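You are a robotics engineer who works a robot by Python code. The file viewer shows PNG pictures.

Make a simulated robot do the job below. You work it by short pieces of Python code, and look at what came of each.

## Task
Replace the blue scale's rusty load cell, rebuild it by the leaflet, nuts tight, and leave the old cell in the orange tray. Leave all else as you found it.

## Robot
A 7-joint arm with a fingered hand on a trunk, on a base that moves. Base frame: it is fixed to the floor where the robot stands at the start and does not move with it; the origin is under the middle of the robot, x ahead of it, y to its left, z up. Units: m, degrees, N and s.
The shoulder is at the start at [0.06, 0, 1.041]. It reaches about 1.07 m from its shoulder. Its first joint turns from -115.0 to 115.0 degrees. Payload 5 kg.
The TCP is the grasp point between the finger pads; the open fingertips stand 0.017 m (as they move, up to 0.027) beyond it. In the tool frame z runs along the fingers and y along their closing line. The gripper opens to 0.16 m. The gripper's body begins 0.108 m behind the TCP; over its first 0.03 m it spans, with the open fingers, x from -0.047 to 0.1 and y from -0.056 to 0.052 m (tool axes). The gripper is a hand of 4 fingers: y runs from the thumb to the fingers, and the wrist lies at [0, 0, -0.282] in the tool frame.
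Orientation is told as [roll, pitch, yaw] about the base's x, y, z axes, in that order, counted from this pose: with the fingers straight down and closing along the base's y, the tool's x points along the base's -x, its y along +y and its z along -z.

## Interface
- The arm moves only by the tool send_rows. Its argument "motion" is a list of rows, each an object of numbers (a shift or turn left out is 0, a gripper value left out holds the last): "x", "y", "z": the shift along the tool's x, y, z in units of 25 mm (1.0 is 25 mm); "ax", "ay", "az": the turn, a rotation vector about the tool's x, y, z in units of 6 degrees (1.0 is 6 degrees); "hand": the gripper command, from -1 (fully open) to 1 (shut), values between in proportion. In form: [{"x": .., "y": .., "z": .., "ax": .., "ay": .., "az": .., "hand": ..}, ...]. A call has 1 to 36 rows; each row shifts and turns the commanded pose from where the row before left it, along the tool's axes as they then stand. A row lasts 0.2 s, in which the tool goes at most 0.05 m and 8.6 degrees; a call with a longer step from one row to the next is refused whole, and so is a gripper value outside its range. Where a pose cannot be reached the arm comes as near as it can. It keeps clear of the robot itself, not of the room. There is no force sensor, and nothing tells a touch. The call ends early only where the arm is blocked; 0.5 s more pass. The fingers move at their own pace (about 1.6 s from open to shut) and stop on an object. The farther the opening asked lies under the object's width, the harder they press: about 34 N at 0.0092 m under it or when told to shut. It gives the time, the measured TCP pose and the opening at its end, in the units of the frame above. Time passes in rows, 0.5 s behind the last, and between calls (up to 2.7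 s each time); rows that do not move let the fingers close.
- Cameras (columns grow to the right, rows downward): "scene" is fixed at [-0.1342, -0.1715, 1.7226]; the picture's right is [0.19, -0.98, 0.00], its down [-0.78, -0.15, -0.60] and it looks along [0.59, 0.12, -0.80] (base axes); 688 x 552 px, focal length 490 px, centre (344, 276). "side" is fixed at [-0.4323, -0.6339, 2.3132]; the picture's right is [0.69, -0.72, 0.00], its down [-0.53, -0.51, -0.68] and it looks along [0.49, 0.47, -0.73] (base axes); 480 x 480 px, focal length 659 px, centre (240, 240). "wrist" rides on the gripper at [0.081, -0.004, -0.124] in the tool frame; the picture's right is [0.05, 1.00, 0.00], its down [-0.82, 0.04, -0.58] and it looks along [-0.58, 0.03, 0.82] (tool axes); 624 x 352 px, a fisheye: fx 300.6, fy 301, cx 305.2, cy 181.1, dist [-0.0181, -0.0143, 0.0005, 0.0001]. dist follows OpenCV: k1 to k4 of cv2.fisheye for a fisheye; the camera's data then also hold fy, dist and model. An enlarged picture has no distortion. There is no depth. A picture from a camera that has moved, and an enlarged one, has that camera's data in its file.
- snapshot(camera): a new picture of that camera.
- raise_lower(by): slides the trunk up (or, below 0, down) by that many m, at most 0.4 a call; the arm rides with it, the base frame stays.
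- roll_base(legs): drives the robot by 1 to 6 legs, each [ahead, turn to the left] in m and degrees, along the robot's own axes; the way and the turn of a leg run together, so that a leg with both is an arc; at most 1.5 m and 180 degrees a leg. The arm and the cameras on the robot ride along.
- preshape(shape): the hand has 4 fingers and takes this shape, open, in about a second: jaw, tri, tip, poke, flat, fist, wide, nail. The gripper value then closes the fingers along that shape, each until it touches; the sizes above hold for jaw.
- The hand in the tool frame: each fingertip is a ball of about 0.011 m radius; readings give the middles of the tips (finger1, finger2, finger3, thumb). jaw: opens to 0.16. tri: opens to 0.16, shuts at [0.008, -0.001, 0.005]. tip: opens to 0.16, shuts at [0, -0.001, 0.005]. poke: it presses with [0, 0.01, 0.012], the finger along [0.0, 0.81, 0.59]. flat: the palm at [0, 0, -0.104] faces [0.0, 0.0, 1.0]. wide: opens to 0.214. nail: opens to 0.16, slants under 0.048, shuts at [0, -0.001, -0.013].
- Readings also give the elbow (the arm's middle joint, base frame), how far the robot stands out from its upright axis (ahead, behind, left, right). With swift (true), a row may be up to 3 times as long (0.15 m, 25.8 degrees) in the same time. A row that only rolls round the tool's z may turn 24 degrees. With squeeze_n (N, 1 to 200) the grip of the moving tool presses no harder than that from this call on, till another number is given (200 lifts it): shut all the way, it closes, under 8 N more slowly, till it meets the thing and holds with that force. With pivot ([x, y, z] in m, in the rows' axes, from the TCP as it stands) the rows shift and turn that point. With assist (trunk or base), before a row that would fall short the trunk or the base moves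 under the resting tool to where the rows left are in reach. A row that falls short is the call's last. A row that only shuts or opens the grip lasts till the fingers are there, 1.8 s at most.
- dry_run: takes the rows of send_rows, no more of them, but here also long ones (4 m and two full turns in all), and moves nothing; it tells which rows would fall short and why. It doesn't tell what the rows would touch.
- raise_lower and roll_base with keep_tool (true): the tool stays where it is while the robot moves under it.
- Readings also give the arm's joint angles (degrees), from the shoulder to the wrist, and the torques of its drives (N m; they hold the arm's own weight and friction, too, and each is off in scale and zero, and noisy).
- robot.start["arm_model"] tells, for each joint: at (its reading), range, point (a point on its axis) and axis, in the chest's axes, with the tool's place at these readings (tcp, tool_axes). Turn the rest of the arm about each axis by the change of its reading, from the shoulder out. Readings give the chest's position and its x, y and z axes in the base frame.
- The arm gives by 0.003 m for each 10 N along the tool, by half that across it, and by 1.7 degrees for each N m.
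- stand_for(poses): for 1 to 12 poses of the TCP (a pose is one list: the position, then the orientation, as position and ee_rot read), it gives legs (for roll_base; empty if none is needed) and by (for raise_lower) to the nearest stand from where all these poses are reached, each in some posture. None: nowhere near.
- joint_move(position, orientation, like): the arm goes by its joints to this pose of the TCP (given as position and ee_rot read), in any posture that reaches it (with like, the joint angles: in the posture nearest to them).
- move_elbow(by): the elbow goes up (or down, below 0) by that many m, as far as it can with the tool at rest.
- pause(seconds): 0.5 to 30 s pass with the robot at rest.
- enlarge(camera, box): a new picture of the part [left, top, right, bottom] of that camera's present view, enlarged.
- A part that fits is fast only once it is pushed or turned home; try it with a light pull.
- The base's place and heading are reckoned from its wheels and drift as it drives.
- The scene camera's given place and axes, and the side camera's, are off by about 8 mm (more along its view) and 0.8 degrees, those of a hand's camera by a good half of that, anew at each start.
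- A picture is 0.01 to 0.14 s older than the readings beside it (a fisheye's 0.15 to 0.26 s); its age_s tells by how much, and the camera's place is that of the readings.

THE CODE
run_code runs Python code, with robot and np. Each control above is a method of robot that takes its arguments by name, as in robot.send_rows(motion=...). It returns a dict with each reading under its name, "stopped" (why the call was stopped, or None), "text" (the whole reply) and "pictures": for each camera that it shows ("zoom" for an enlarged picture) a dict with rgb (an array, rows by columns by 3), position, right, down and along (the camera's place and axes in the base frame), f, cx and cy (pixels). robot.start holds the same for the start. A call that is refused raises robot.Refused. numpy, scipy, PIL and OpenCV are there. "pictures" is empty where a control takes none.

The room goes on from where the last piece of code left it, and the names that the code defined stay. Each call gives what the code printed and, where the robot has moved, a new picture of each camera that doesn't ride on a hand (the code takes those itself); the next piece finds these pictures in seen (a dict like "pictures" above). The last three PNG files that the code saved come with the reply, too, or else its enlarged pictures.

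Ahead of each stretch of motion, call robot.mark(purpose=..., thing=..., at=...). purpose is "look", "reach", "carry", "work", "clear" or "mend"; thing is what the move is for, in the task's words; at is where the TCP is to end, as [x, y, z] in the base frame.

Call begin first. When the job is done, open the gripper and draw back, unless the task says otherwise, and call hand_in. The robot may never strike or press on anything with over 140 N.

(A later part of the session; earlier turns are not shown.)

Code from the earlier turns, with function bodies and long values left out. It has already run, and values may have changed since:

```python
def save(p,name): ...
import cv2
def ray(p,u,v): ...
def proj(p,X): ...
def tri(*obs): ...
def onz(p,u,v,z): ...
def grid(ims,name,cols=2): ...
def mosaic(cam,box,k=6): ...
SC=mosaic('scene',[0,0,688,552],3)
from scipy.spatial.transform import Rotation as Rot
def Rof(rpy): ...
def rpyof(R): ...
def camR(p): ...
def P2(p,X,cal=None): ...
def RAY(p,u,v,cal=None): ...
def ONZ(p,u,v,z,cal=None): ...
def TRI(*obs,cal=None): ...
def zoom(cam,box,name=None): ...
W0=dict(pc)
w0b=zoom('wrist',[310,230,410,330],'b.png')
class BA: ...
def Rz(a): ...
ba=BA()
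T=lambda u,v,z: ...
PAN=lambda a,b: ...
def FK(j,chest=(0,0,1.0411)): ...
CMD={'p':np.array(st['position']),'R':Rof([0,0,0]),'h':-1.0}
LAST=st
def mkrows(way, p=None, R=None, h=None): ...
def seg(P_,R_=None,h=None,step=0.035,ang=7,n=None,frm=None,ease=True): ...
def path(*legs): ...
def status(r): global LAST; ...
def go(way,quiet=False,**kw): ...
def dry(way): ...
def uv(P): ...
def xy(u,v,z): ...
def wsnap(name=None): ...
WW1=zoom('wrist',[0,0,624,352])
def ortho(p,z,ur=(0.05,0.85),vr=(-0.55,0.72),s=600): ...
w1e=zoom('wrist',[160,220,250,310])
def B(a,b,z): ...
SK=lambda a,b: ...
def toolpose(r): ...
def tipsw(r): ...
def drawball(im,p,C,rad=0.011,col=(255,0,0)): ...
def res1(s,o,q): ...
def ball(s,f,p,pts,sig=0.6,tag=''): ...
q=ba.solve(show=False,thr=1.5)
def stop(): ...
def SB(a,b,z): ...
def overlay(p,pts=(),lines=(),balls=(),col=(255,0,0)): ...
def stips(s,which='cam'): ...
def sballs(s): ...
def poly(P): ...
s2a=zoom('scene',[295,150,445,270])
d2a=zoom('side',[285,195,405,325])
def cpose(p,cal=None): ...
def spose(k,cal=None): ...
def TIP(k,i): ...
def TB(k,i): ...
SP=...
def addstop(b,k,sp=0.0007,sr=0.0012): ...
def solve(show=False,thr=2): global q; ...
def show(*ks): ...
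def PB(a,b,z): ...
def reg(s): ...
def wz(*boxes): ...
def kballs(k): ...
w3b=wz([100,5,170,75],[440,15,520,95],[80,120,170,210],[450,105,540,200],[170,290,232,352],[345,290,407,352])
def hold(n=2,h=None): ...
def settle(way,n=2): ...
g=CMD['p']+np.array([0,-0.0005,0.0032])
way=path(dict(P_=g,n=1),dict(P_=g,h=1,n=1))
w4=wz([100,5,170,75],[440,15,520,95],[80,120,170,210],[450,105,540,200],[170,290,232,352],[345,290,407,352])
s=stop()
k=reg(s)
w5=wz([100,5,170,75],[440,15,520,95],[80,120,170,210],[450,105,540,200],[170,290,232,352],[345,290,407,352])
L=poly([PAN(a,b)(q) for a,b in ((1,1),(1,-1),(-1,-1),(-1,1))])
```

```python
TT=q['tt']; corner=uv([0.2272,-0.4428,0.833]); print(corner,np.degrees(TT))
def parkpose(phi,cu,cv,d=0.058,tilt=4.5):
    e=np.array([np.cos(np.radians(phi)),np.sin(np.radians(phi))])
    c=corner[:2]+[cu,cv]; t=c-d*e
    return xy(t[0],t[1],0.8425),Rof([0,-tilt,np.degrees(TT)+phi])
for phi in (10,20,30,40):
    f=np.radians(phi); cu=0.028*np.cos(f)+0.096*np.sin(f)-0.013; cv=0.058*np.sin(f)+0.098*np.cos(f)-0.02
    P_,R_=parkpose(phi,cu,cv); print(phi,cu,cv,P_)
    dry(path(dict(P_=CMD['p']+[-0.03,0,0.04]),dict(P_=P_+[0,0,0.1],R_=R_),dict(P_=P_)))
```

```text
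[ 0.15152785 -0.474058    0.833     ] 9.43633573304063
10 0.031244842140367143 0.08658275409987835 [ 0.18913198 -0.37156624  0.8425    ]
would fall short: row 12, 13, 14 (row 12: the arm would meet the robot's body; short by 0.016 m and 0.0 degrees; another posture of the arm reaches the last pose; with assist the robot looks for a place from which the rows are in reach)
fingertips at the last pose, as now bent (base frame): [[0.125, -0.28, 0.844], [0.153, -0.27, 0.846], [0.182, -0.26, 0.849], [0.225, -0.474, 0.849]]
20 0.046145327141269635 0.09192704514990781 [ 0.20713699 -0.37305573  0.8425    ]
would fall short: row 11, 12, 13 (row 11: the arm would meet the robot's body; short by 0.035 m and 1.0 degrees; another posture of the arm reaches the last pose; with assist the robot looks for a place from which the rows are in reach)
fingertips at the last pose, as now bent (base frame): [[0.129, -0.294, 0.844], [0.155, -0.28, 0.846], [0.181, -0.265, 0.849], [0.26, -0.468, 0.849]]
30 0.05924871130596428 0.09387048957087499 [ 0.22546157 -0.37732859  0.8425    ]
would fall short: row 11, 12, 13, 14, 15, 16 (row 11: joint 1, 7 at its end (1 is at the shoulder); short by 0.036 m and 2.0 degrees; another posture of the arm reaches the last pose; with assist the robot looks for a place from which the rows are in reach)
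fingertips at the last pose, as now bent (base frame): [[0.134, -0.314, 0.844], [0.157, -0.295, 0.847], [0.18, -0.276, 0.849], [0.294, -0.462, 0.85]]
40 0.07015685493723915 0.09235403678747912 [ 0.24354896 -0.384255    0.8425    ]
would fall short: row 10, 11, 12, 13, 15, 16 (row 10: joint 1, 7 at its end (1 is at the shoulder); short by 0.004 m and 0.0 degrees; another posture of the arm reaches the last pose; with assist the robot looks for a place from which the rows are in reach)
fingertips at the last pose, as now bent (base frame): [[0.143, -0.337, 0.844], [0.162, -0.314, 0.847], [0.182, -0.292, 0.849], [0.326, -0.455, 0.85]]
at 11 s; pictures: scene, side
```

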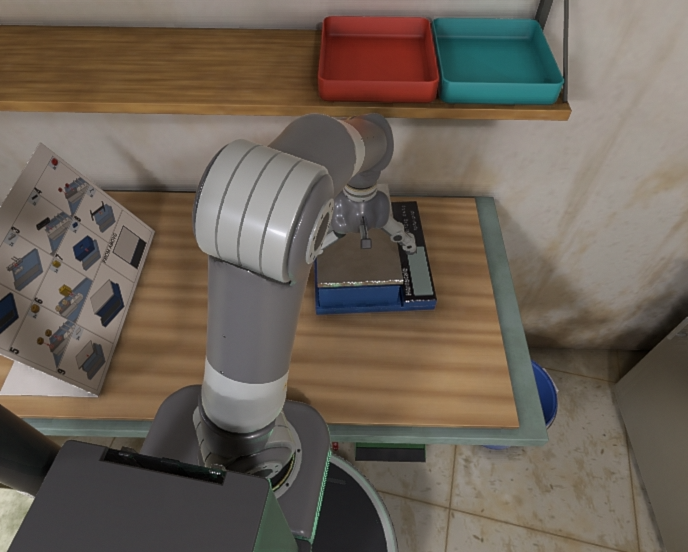

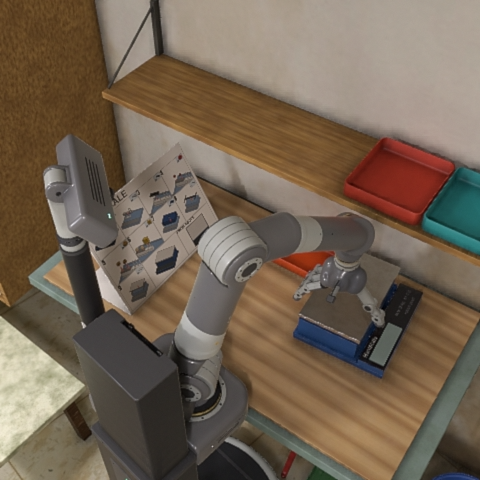

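```python
def flip(R,a=180): return R@Rz(np.radians(a))
def rollrows(frm,a,h=None,step=24):
    p,R,h0=frm; n=int(np.ceil(abs(a)/step-1e-9))
    return [(p.copy(),R@Rz(np.radians(a*s)),h0 if h is None else h0+(h-h0)*s) for s in np.arange(1,n+1)/n]
def cur(): return (CMD['p'].copy(),CMD['R'].copy(),CMD['h'])
def chain(way,*legs):
    way=list(way)
    for l in legs:
        frm=way[-1] if way else cur()
        way+= rollrows(frm,**l) if 'a' in l else seg(frm=frm,**l)
    return way
PYAW=np.degrees(q['pth'])
Rg=Rof([0,-4.5,PYAW])
for phi in (30,45):
    f=np.radians(phi); cu=0.058*np.cos(f)+0.098*np.sin(f)-0.03; cv=0.028*np.sin(f)+0.096*np.cos(f)-0.016
    P_,R_=parkpose(phi,cu,cv); print(phi,cu,cv,P_)
    dry(chain([],dict(P_=CMD['p']+[0,0,0.015],R_=Rg),dict(a=180),dict(P_=CMD['p']+[-0.03,0,0.04]),dict(P_=P_+[0,0,0.1],R_=flip(R_)),dict(P_=P_)))
```

```text
30 0.06922947341949745 0.08113843876330612 [ 0.23739472 -0.388252    0.8425    ]
every row is in reach
fingertips at the last pose, as now bent (base frame): [[0.328, -0.452, 0.849], [0.305, -0.471, 0.847], [0.282, -0.49, 0.844], [0.168, -0.304, 0.85]]
45 0.08030865786510141 0.0716812408671319 [ 0.26093648 -0.40610324  0.8425    ]
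every row is in reach
fingertips at the last pose, as now bent (base frame): [[0.365, -0.444, 0.849], [0.348, -0.468, 0.847], [0.33, -0.492, 0.844], [0.172, -0.342, 0.85]]
at 11 s; pictures: scene, side
```

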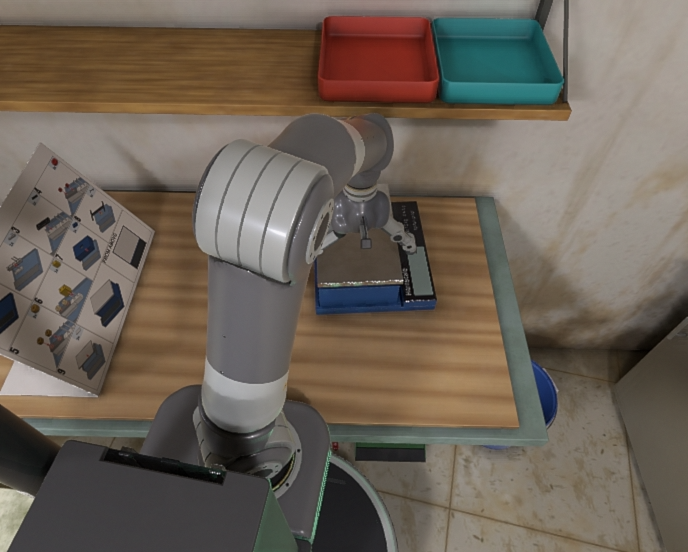

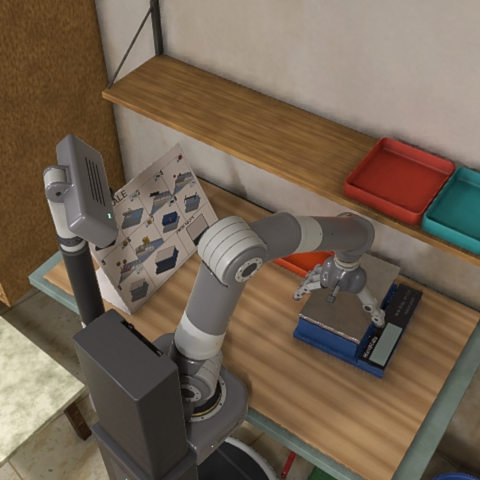

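```python
g=PB(-0.060,-0.002,0.966)
robot.mark(purpose='mend',thing='pan of the blue scale',at=list(g))
go(settle(chain([],dict(P_=g,R_=Rg,n=2),dict(a=90))))
s=stop();k6=reg(s);WW6=wz([0,0,624,352])[0]; w6=wz([170,20,480,330])[0]; save(s['fish'],'c.png')
go(settle(chain([],dict(a=90))))
s=stop();k7=reg(s);WW7=wz([0,0,624,352])[0]
L=poly([PAN(a,b)(q) for a,b in ((1,1),(1,-1),(-1,-1),(-1,1))])
grid([overlay(WW6,lines=L),overlay(WW7,lines=L)],'a.png'); save(s['fish'],'b.png')
```

```text
t 12.7 pos [0.5003, -0.0891, 0.9655] rot [4.7, 0.0, -76.5] err mm [ 1.9  1.1 -0.5] deg [ 0.  -0.2 -0.2] w 0.1941 stopped None
   j [47.1, 6.2, 36.2, 117.1, -19.1, 62.8, -40.4] tq [0.43, -10.72, 1.84, -10.84, 0.02, -0.14, -0.31] elbow [0.1269, -0.0367, 1.4184] chest 1.0398
stop 6 read-cmd [ 1.9  1.1 -0.5] [ 0.05 -0.19 -0.22] cam-cmd [ 0.1  2.2 -0.5] [ 0.05 -0.19 -0.2 ] tips [[0.0301, 0.1072, -0.004], [0.0, 0.1064, -0.0038], [-0.0302, 0.1072, -0.0036], [0.0001, -0.1081, -0.0073]]
t 13.9 pos [0.4991, -0.0908, 0.9661] rot [0.0, 4.3, -166.6] err mm [ 0.7 -0.6  0.1] deg [-0.   0.2 -0.3] w 0.1941 stopped None
   j [38.4, 5.8, 27.0, 116.9, -18.1, 63.2, 48.4] tq [0.18, -11.87, 1.67, -10.86, -0.17, -0.12, -0.33] elbow [0.1278, -0.0331, 1.4225] chest 1.0398
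stop 7 read-cmd [ 0.7 -0.6  0.1] [-0.05  0.19 -0.32] cam-cmd [ 0.2 -0.1  0.3] [ 0.    0.21 -0.13] tips [[0.0301, 0.1072, -0.004], [0.0, 0.1064, -0.0038], [-0.0302, 0.1072, -0.0036], [0.0001, -0.1081, -0.0073]]
at 14 s; pictures: scene, side, c.png, a.png, b.png
```

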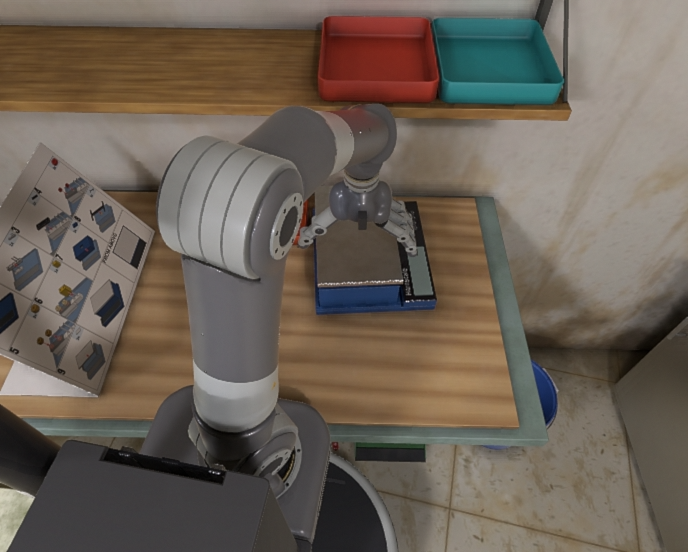

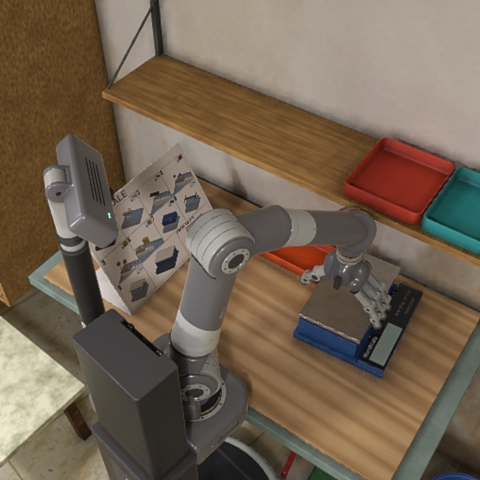

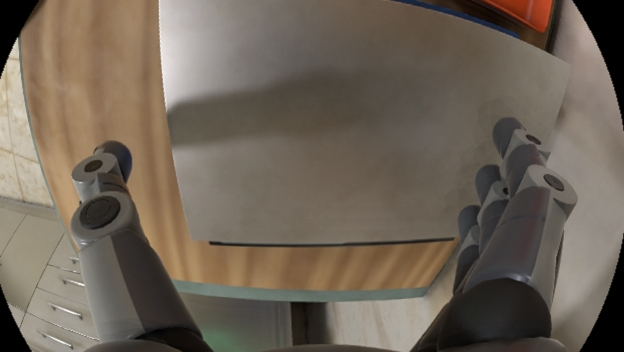

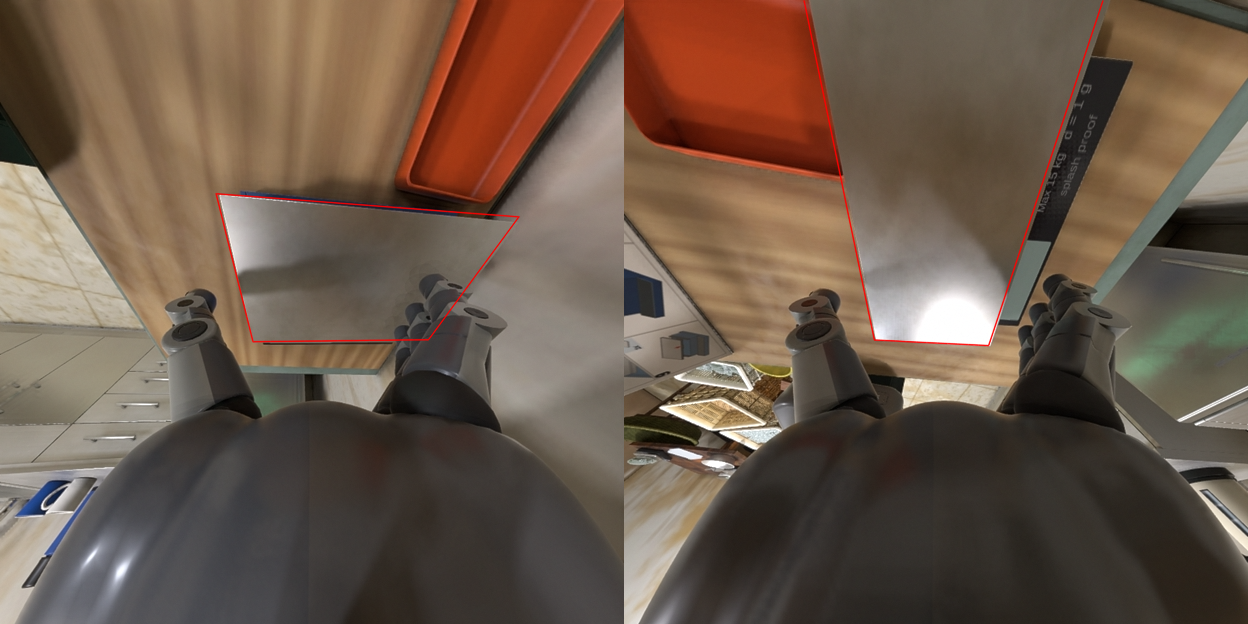

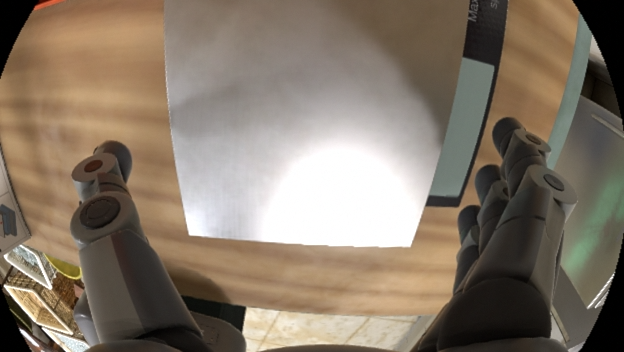

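```python
w7=wz([155,200,225,270],[385,180,475,270],[130,0,200,70],[440,20,520,100])
BL=poly([B('-bl','kv1','zd')(q),B('-bl','kv0','zd')(q),B('bl','kv0','zd')(q),B('bl','kv1','zd')(q)])
grid([overlay(p,lines=L+BL) for p in w7]+[overlay(w6,lines=L+BL),overlay(WW7,lines=L+BL)],'a.png',3)
grid([cv2.resize(np.rot90(p['rgb'],2).copy(),(1000,1000),interpolation=cv2.INTER_CUBIC) for p in (WW6,WW7)],'b.png')
```

```text
at 14 s; pictures: a.png, b.png
```

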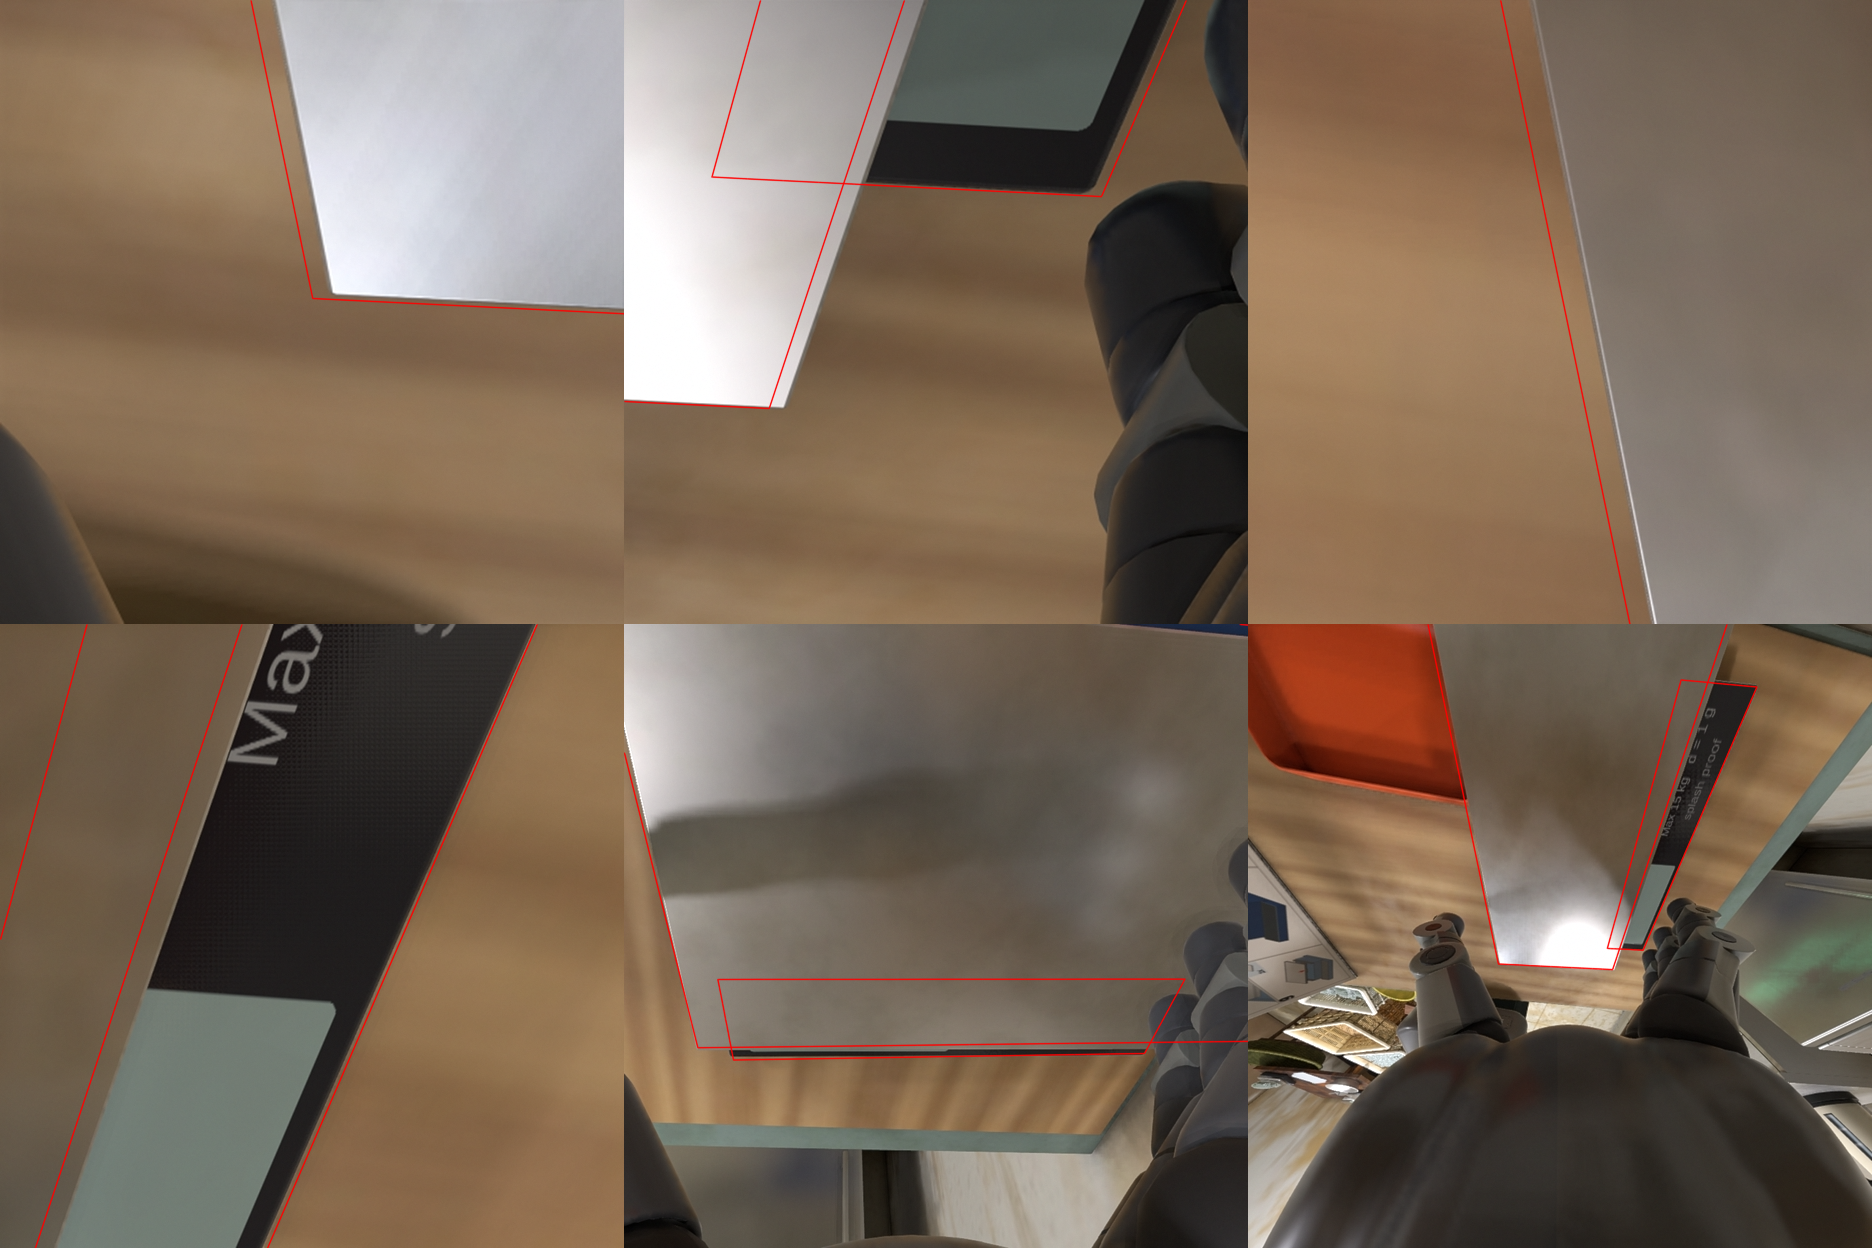

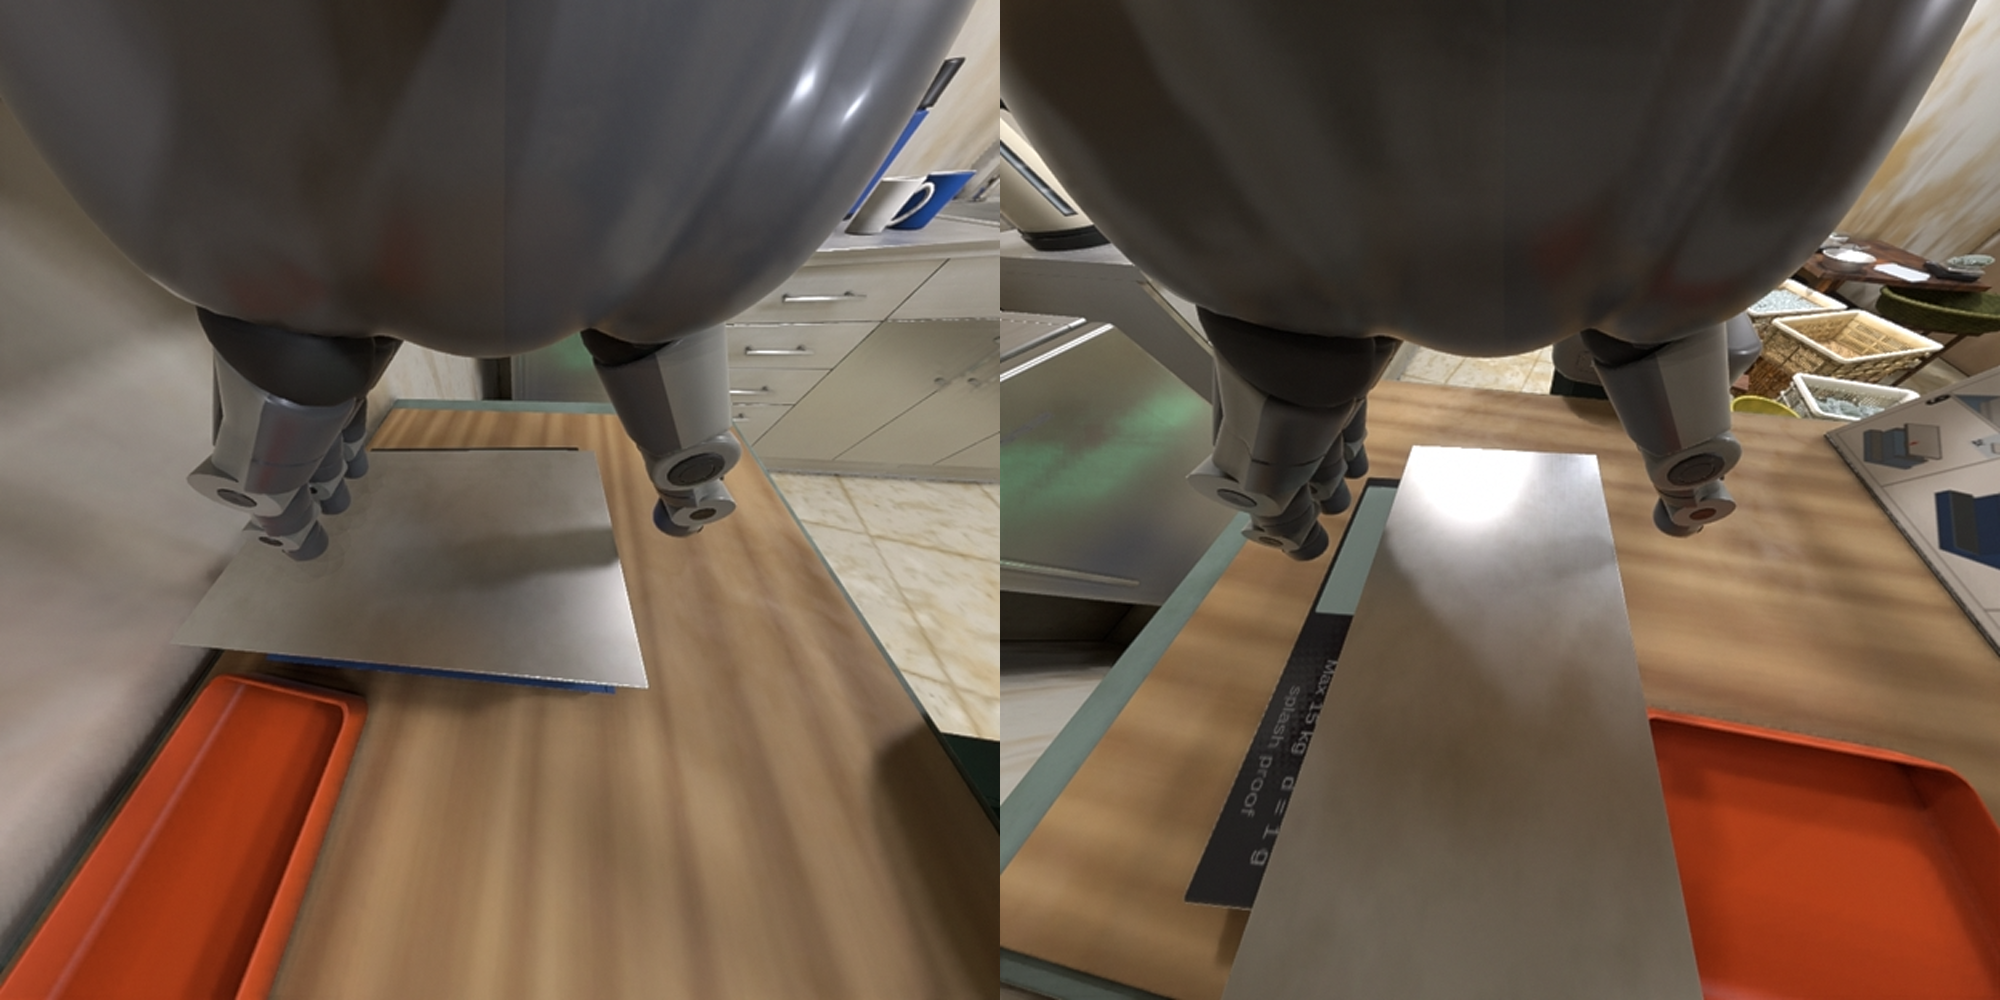

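```python
ba.add(pc2=list(q['pc']),pth2=0.24)
PAN2=lambda a,b:(lambda q:q['pc2']+Rz(q['pth2'])@np.array([a*q['pl'],b*q['pw'],0]))
ba.pt(PAN2(-1,-1),w5[0],361,302,3,'p2 nr5');ba.pt(PAN2(-1,1),w5[1],279,354,2,'p2 nl5');ba.pt(B('-bl','bw','zr'),w5[1],57,207,2,'rim nl5');ba.pt(B('-bl','kv1','zd'),w5[0],21,139,4,'con nr5')
ba.pt(PAN2(1,-1),w5[4],432,288,3,'p2 fr5');ba.pt(PAN2(1,1),w5[5],264,380,3,'p2 fl5')
ba.pt(PAN2(-1,1),w7[0],331,294,2,'p2 nl7');ba.pt(PAN2(-1,-1),w7[1],161,408,2,'p2 nr7');ba.pt(B('-bl','kv1','zd'),w7[1],469,193,3,'con nr7')
ba.ln(PAN2(1,1),PAN2(-1,1),w7[2],[[283,2],[404,620]],2,'p2 l7');ba.ln(PAN2(1,-1),PAN2(-1,-1),w7[3],[[273,2],[57,620]],2,'p2 r7')
ba.ln(B('bl','kv1','zd'),B('-bl','kv1','zd'),w7[3],[[535,2],[266,620]],3,'con r7')
ba.pt(PAN2(-1,-1),w6,74,425,1.5,'p2 nr6'); ba.pt(B('bl','kv1','zd'),WW7,509,62,1,'con fr7')
solve(); show('zt','pc2','pth2','pl','pw','zk','zc','bc','bth','wrist','s5','s6','s7')
def PB2(a,b,z): return np.r_[q['pc2'][:2],0]+Rz(q['pth2'])@np.array([a,b,z])
print('true-cmd',spose('s7')[0]-CMD['p'],Rot.from_matrix(spose('s7')[1]@CMD['R'].T).as_rotvec(degrees=True))
```

```text
res pan r3 wrist [-1.9  6. ]
cost 59.23842729887324 343
zt 0.8328 +- 0.001
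pc2 [ 0.5577 -0.0761  0.9366] +- [0.0005 0.0005 0.0008]
pth2 0.2385 +- 0.0021
pl 0.1399 +- 0.0004
pw 0.0848 +- 0.0002
zk 0.9254 +- 0.0009
zc 0.9161 +- 0.0012
bc [ 0.5551 -0.0734] +- [0.0005 0.0005]
bth 0.2427 +- 0.002
wrist [-0.001   0.0023 -0.0009  0.003  -0.0021 -0.0175] +- [0.0004 0.0003 0.0005 0.0011 0.0014 0.0015]
s5 [-0.0005 -0.0012  0.0001 -0.0004  0.0003 -0.0019] +- [0.0004 0.0005 0.0004 0.0011 0.0011 0.0012]
s6 [ 0.0014 -0.0009  0.0003 -0.0001 -0.0001  0.    ] +- [0.0006 0.0007 0.0006 0.0012 0.0012 0.0012]
s7 [ 0.0002  0.     -0.0002 -0.0007  0.0006  0.0004] +- [0.0005 0.0005 0.0004 0.0011 0.0012 0.0013]
true-cmd [ 4.00994755e-04 -1.18176597e-04  2.59416699e-05] [-0.03392788  0.24541377 -0.10859161]
at 14 s; pictures: none, as the robot has not moved
```

```python
Rg=flip(Rof([0,-4.5,np.degrees(q['pth2'])+0.1]))
g=PB2(-0.060,0,0.9338)+[-0.0003,0,0]
print(uv(g),uv(g-Rg[:,2]*0.282))
robot.mark(purpose='reach',thing='pan of the blue scale',at=list(g))
go(settle(chain([],dict(P_=g+[0,0,0.012],R_=Rg,n=1),dict(P_=g,n=2),dict(P_=g,n=1),dict(P_=g,h=1,n=1)),1)); print(LAST['fingertips'])
robot.mark(purpose='carry',thing='pan of the blue scale',at=list(g+[0,0,0.008]))
go(settle(path(dict(P_=g+[0,0,0.008],n=2))))
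s=stop();k=reg(s)
L=poly([PAN2(a,b)(q)+[0,0,0.008] for a,b in ((1,1),(1,-1),(-1,-1),(-1,1))])
WW=wz([0,0,624,352])[0]
zs_=zoom('scene',[305,225,445,337])
grid([overlay(WW,lines=L,balls=kballs(k)),overlay(zs_,lines=L)],'a.png')
```

```text
[ 0.47750547 -0.1708322   0.9338    ] [ 0.45544318 -0.17250295  1.21493069]
t 16.9 pos [0.5001, -0.0896, 0.9359] rot [-0.1, 4.5, -166.2] err mm [1.  0.6 2.1] deg [0.1 0.  0. ] w 0.1628 stopped None
   j [42.0, 8.7, 31.3, 119.0, -18.8, 58.0, 51.6] tq [-0.39, -9.87, 2.43, -9.1, 0.05, -0.08, -0.44] elbow [0.1433, -0.0461, 1.4198] chest 1.0401
[[0.0303, 0.0933, 0.0052], [-0.0002, 0.0923, 0.005], [-0.0301, 0.0931, 0.0048], [-0.0005, -0.0966, 0.0022]]
t 18.1 pos [0.5, -0.0948, 0.9486] rot [-2.8, 4.7, -166.6] err mm [ 0.9 -4.6  6.8] deg [ 2.8  0.5 -0.1] w 0.1544 stopped None
   j [43.6, 8.7, 31.0, 116.9, -16.6, 61.7, 46.9] tq [-5.64, -4.91, 6.44, -2.09, 0.9, 0.79, -0.53] elbow [0.1423, -0.049, 1.4171] chest 1.0411
stop 8 read-cmd [ 0.9 -4.6  6.8] [ 2.76  0.46 -0.14] cam-cmd [ 1.8 -4.6  7.3] [ 2.76  0.4  -0.15] tips [[0.0305, 0.0803, 0.0075], [-0.0006, 0.0796, 0.0088], [-0.0296, 0.0796, 0.009], [0.0, -0.0783, 0.0084]]
at 18 s; pictures: scene, side, a.png
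```

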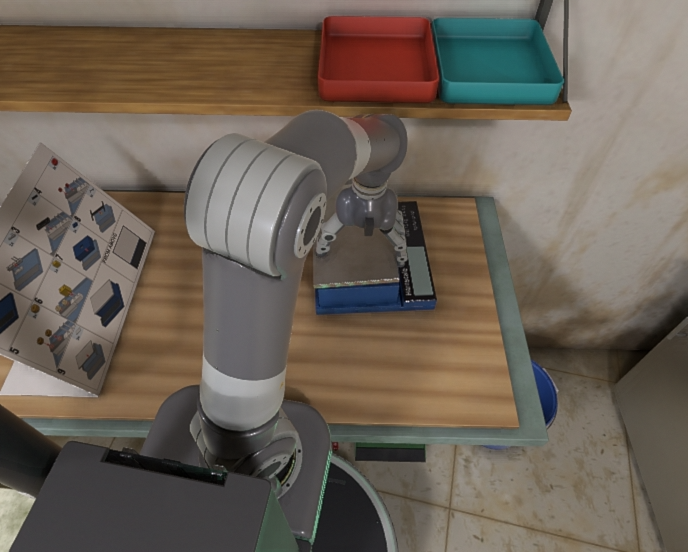

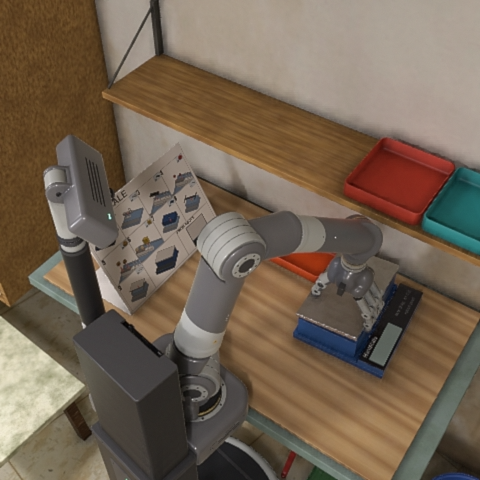

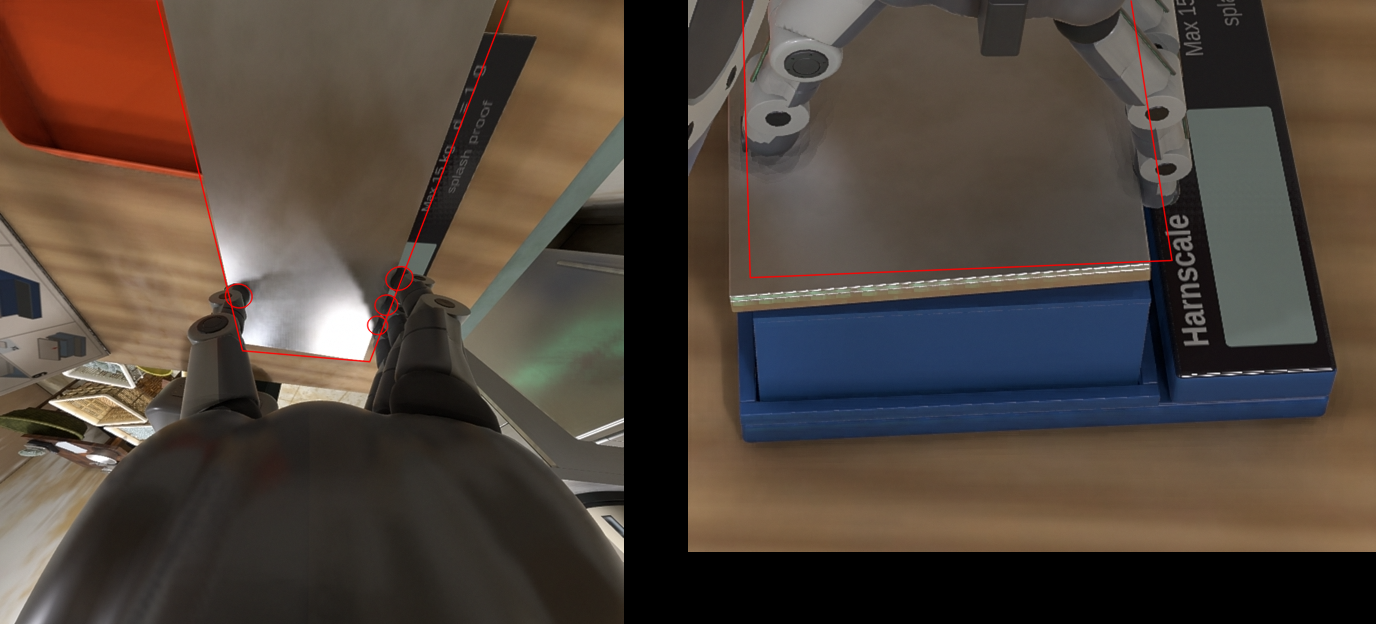

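```python
z8=[zoom('scene',[300,200,420,296]),zoom('side',[290,255,400,365])]
w8=wz([110,110,230,230],[420,90,540,210])
grid([p['rgb'] for p in z8+w8],'a.png')
robot.mark(purpose='mend',thing='pan of the blue scale',at=list(CMD['p']))
go(settle(path(dict(P_=CMD['p'],h=-0.8,n=1)),2))
s=stop();k=reg(s)
def intool(k,X): p,R=spose(k); return (X-p)@R
print('thumb PIP',intool('s1',TRI((s2a,463,334),(d2a,334,377))[0]),'DIP',intool('s1',TRI((s2a,523,372),(d2a,371,418))[0]),SP['s1']['tips'][3])
print('finger J',intool('s0',q['J1b']),intool('s0',q['J2b']),SP['s0']['tips'][0])
print('finger J jaw',intool('s_',q['J1']),intool('s_',q['J2']),SP['s_']['tips'][0])
def onx(p,u,v,x):
    k=p['stop'];P_,R_=spose(k);o,d=RAY(p,u,v);o=(o-P_)@R_;d=d@R_;return np.round(o+d*(x-o[0])/d[0],4)
for x in (0.012,0.014): print('thumb s3',onx(w3b[2],205,307,x),onx(w3b[2],212,535,x+.001),SP['s3']['tips'][3])
for x in (0.041,0.042): print('f1 s3',onx(w3b[3],468,237,x),SP['s3']['tips'][0])
```

```text
t 19.7 pos [0.499, -0.0902, 0.9423] rot [0.1, 4.3, -166.2] err mm [-0.1  0.   0.5] deg [-0.1  0.2  0. ] w 0.193 stopped None
   j [42.0, 8.1, 31.2, 118.6, -18.9, 59.0, 51.1] tq [-0.16, -11.32, 1.96, -10.67, -0.21, -0.07, -0.34] elbow [0.1367, -0.043, 1.4205] chest 1.0409
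stop 9 read-cmd [-0.1  0.   0.5] [-0.14  0.17  0.03] cam-cmd [0.4 0.7 0.2] [-0.11  0.2   0.18] tips [[0.03, 0.1073, -0.0039], [0.0005, 0.1073, -0.004], [-0.03, 0.1072, -0.0034], [-0.0001, -0.109, -0.0065]]
thumb PIP [ 0.01284634 -0.07491458 -0.05938939] DIP [ 0.01158993 -0.10423396 -0.02810117] [-0.0002 -0.1129 -0.0087]
finger J [ 0.04067075  0.1079594  -0.03337372] [ 0.0411957   0.08356226 -0.06723968] [ 0.0302  0.1173 -0.0114]
finger J jaw [ 0.04139325  0.08428925 -0.01872959] [ 0.04246915  0.06995131 -0.05771317] [0.0306 0.0906 0.0071]
thumb s3 [ 0.012  -0.0995 -0.0241] [ 0.013  -0.0776 -0.0557] [ 0.0003 -0.1047 -0.0021]
thumb s3 [ 0.014  -0.0967 -0.0271] [ 0.015  -0.0754 -0.0578] [ 0.0003 -0.1047 -0.0021]
f1 s3 [ 0.041   0.0959 -0.0249] [ 0.0298  0.1016 -0.0006]
f1 s3 [ 0.042   0.0933 -0.0275] [ 0.0298  0.1016 -0.0006]
at 20 s; pictures: scene, side, a.png
```

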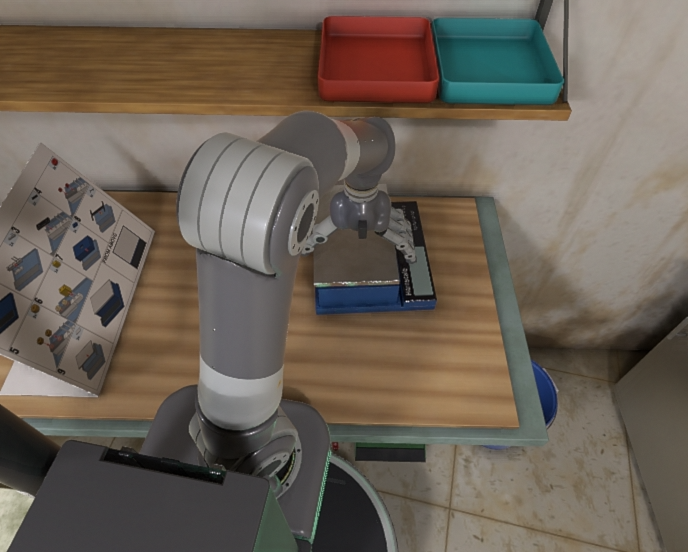

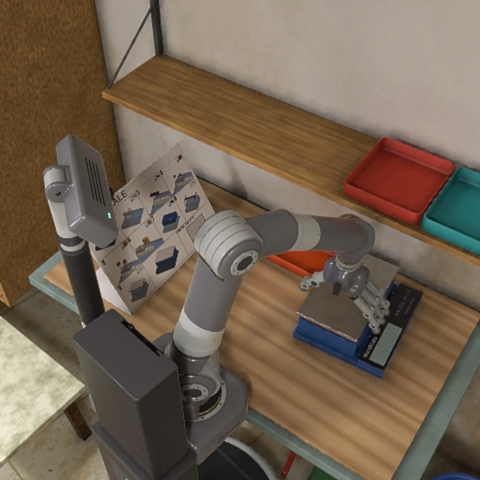

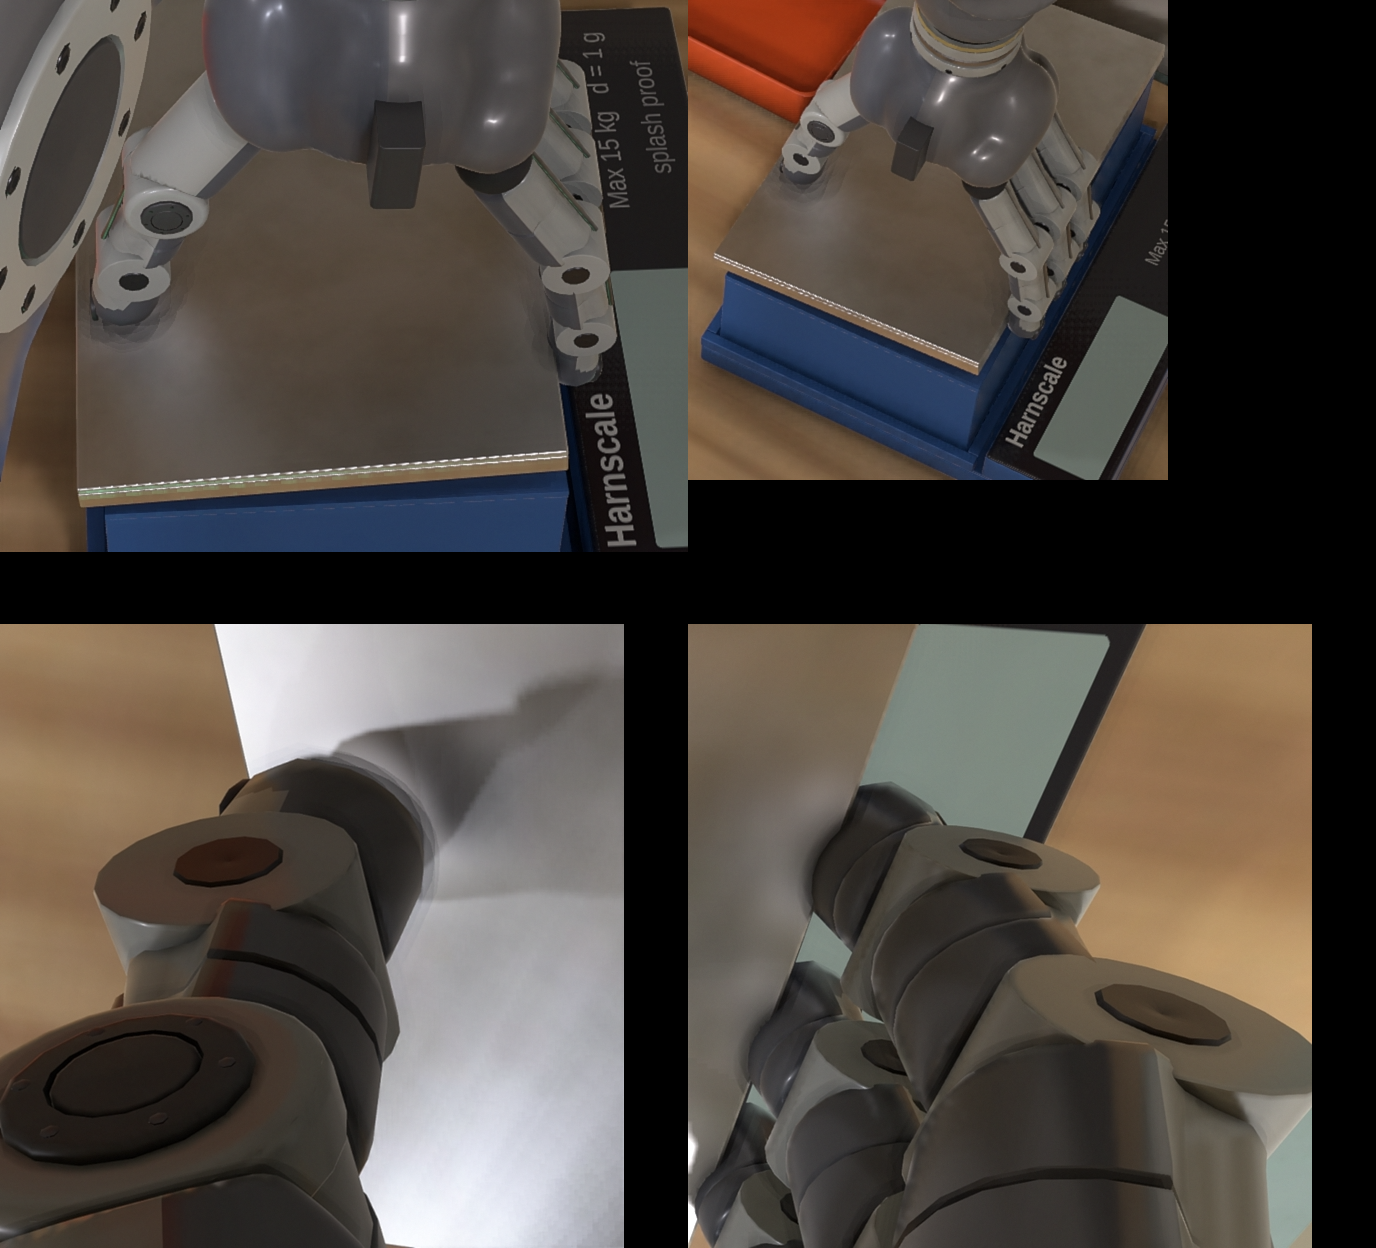

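```python
w9=wz([120,215,190,285],[395,215,475,295],[95,0,165,70],[470,0,550,80])
z9=zoom('scene',[305,225,445,337]); d9=zoom('side',[285,285,405,405])
L=poly([PAN2(a,b)(q) for a,b in ((1,1),(1,-1),(-1,-1),(-1,1))])
grid([overlay(p,lines=L) for p in w9+[z9,d9]],'a.png',3)
```

```text
at 20 s; pictures: none, as the robot has not moved
```

View /workdir/runs/start0/a.png

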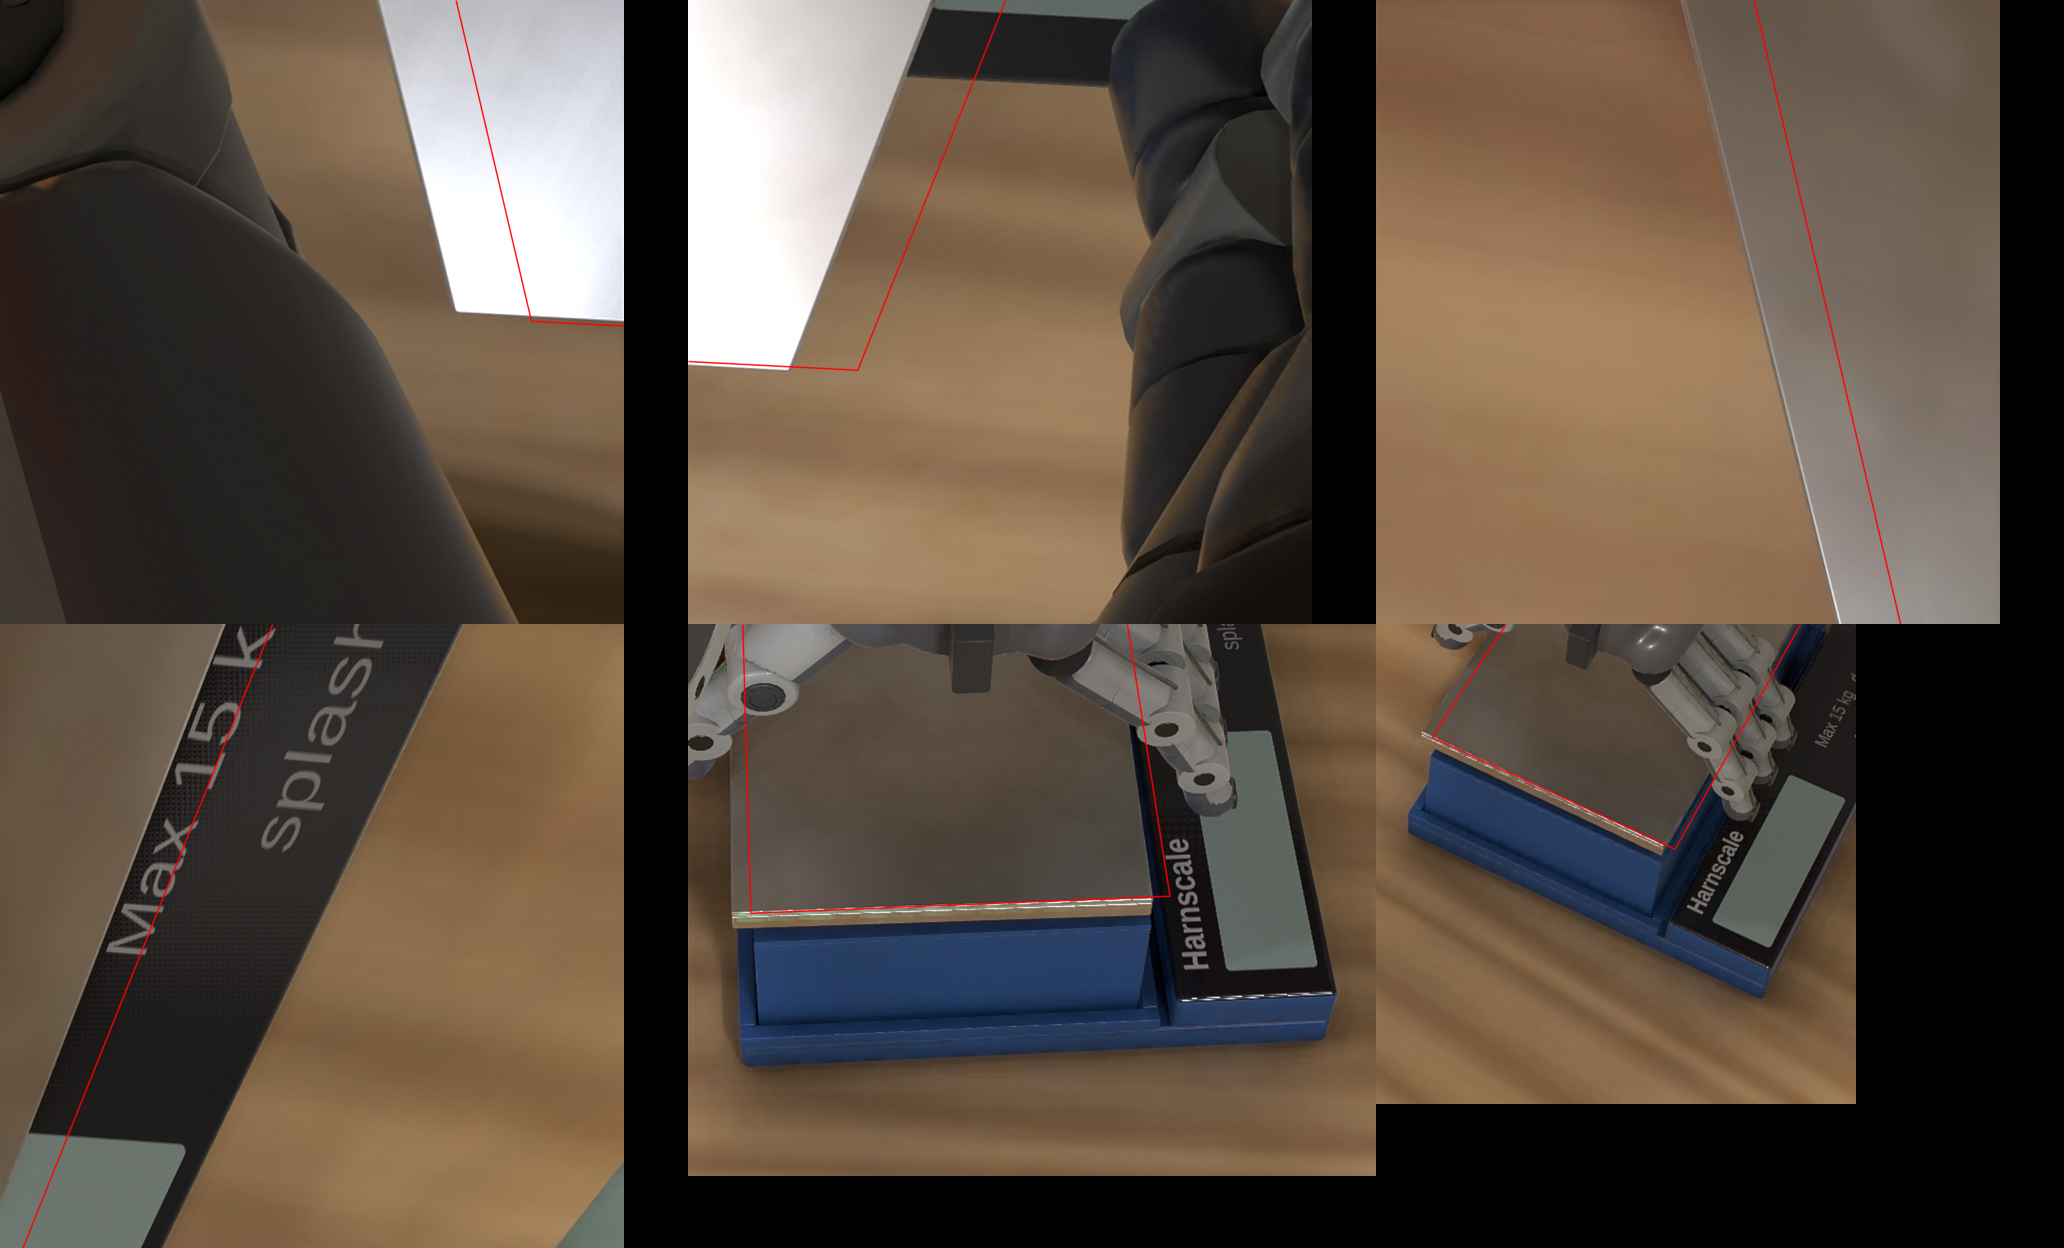

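```python
PC3=PB2(0,0.007,0.9366); print(PC3,SB(0,0,0))
Rg=flip(Rof([0,-13,np.degrees(q['pth2'])+0.1]))
g=PB2(-0.021,0.0062,0.9269+0.0042)
print(uv(g),uv(g-Rg[:,2]*0.282))
robot.mark(purpose='reach',thing='pan of the blue scale',at=list(g))
go(chain([],dict(P_=g+[-0.003,0,0.006],R_=Rg,n=3),dict(P_=g,n=1),dict(P_=g,n=1),dict(P_=g,h=1,n=1)),squeeze_n=15); print(LAST['fingertips'])
status(robot.pause(seconds=0.6))
s=stop();k=reg(s)
L=poly([PAN2(a,b)(q)+PC3-q['pc2'] for a,b in ((1,1),(1,-1),(-1,-1),(-1,1))])
def look4(name='a.png',L=()):
    ps=wz([90,110,210,230],[430,90,550,210])+[zoom('scene',[300,190,450,310]),zoom('side',[290,255,400,365])]
    grid([overlay(p,lines=L) for p in ps],name); return ps
look4(L=L)
```

```text
[ 0.55599943 -0.06925427  0.9366    ] [ 0.55511459 -0.07338891  0.        ]
[ 0.51623776 -0.16182117  0.9311    ] [ 0.45298268 -0.1666114   1.20587236]
t 22.4 pos [0.5347, -0.0753, 0.9321] rot [-0.1, 13.2, -166.1] err mm [-1.1 -0.3  1. ] deg [ 0.1 -0.2  0.2] w 0.1676 stopped None
   j [42.1, 8.8, 31.9, 120.7, -10.8, 46.5, 52.0] tq [-0.25, -10.56, 2.15, -9.85, -0.11, -0.11, -0.38] elbow [0.1433, -0.0462, 1.4176] chest 1.041
[[0.0304, 0.0952, 0.0036], [-0.0007, 0.0959, 0.0039], [-0.0311, 0.0965, 0.0041], [-0.0001, -0.0981, 0.001]]
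t 23.0 pos [0.5347, -0.0754, 0.9318] rot [-0.1, 13.2, -166.1] err mm [-1.1 -0.4  0.7] deg [ 0.1 -0.2  0.2] w 0.1698 stopped None
   j [42.1, 8.8, 31.9, 120.7, -10.9, 46.5, 52.1] tq [-0.4, -10.67, 2.07, -9.89, 0.02, -0.04, -0.38] elbow [0.1433, -0.0462, 1.4176] chest 1.0409
stop 10 read-cmd [-1.1 -0.4  0.7] [ 0.14 -0.17  0.16] cam-cmd [ 0.5 -0.1  1.8] [-0.04 -0.06  0.27] tips [[0.0307, 0.0938, 0.0041], [0.0005, 0.0948, 0.0042], [-0.0299, 0.0956, 0.0048], [-0.0001, -0.0981, 0.001]]
at 23 s; pictures: scene, side, a.png
```

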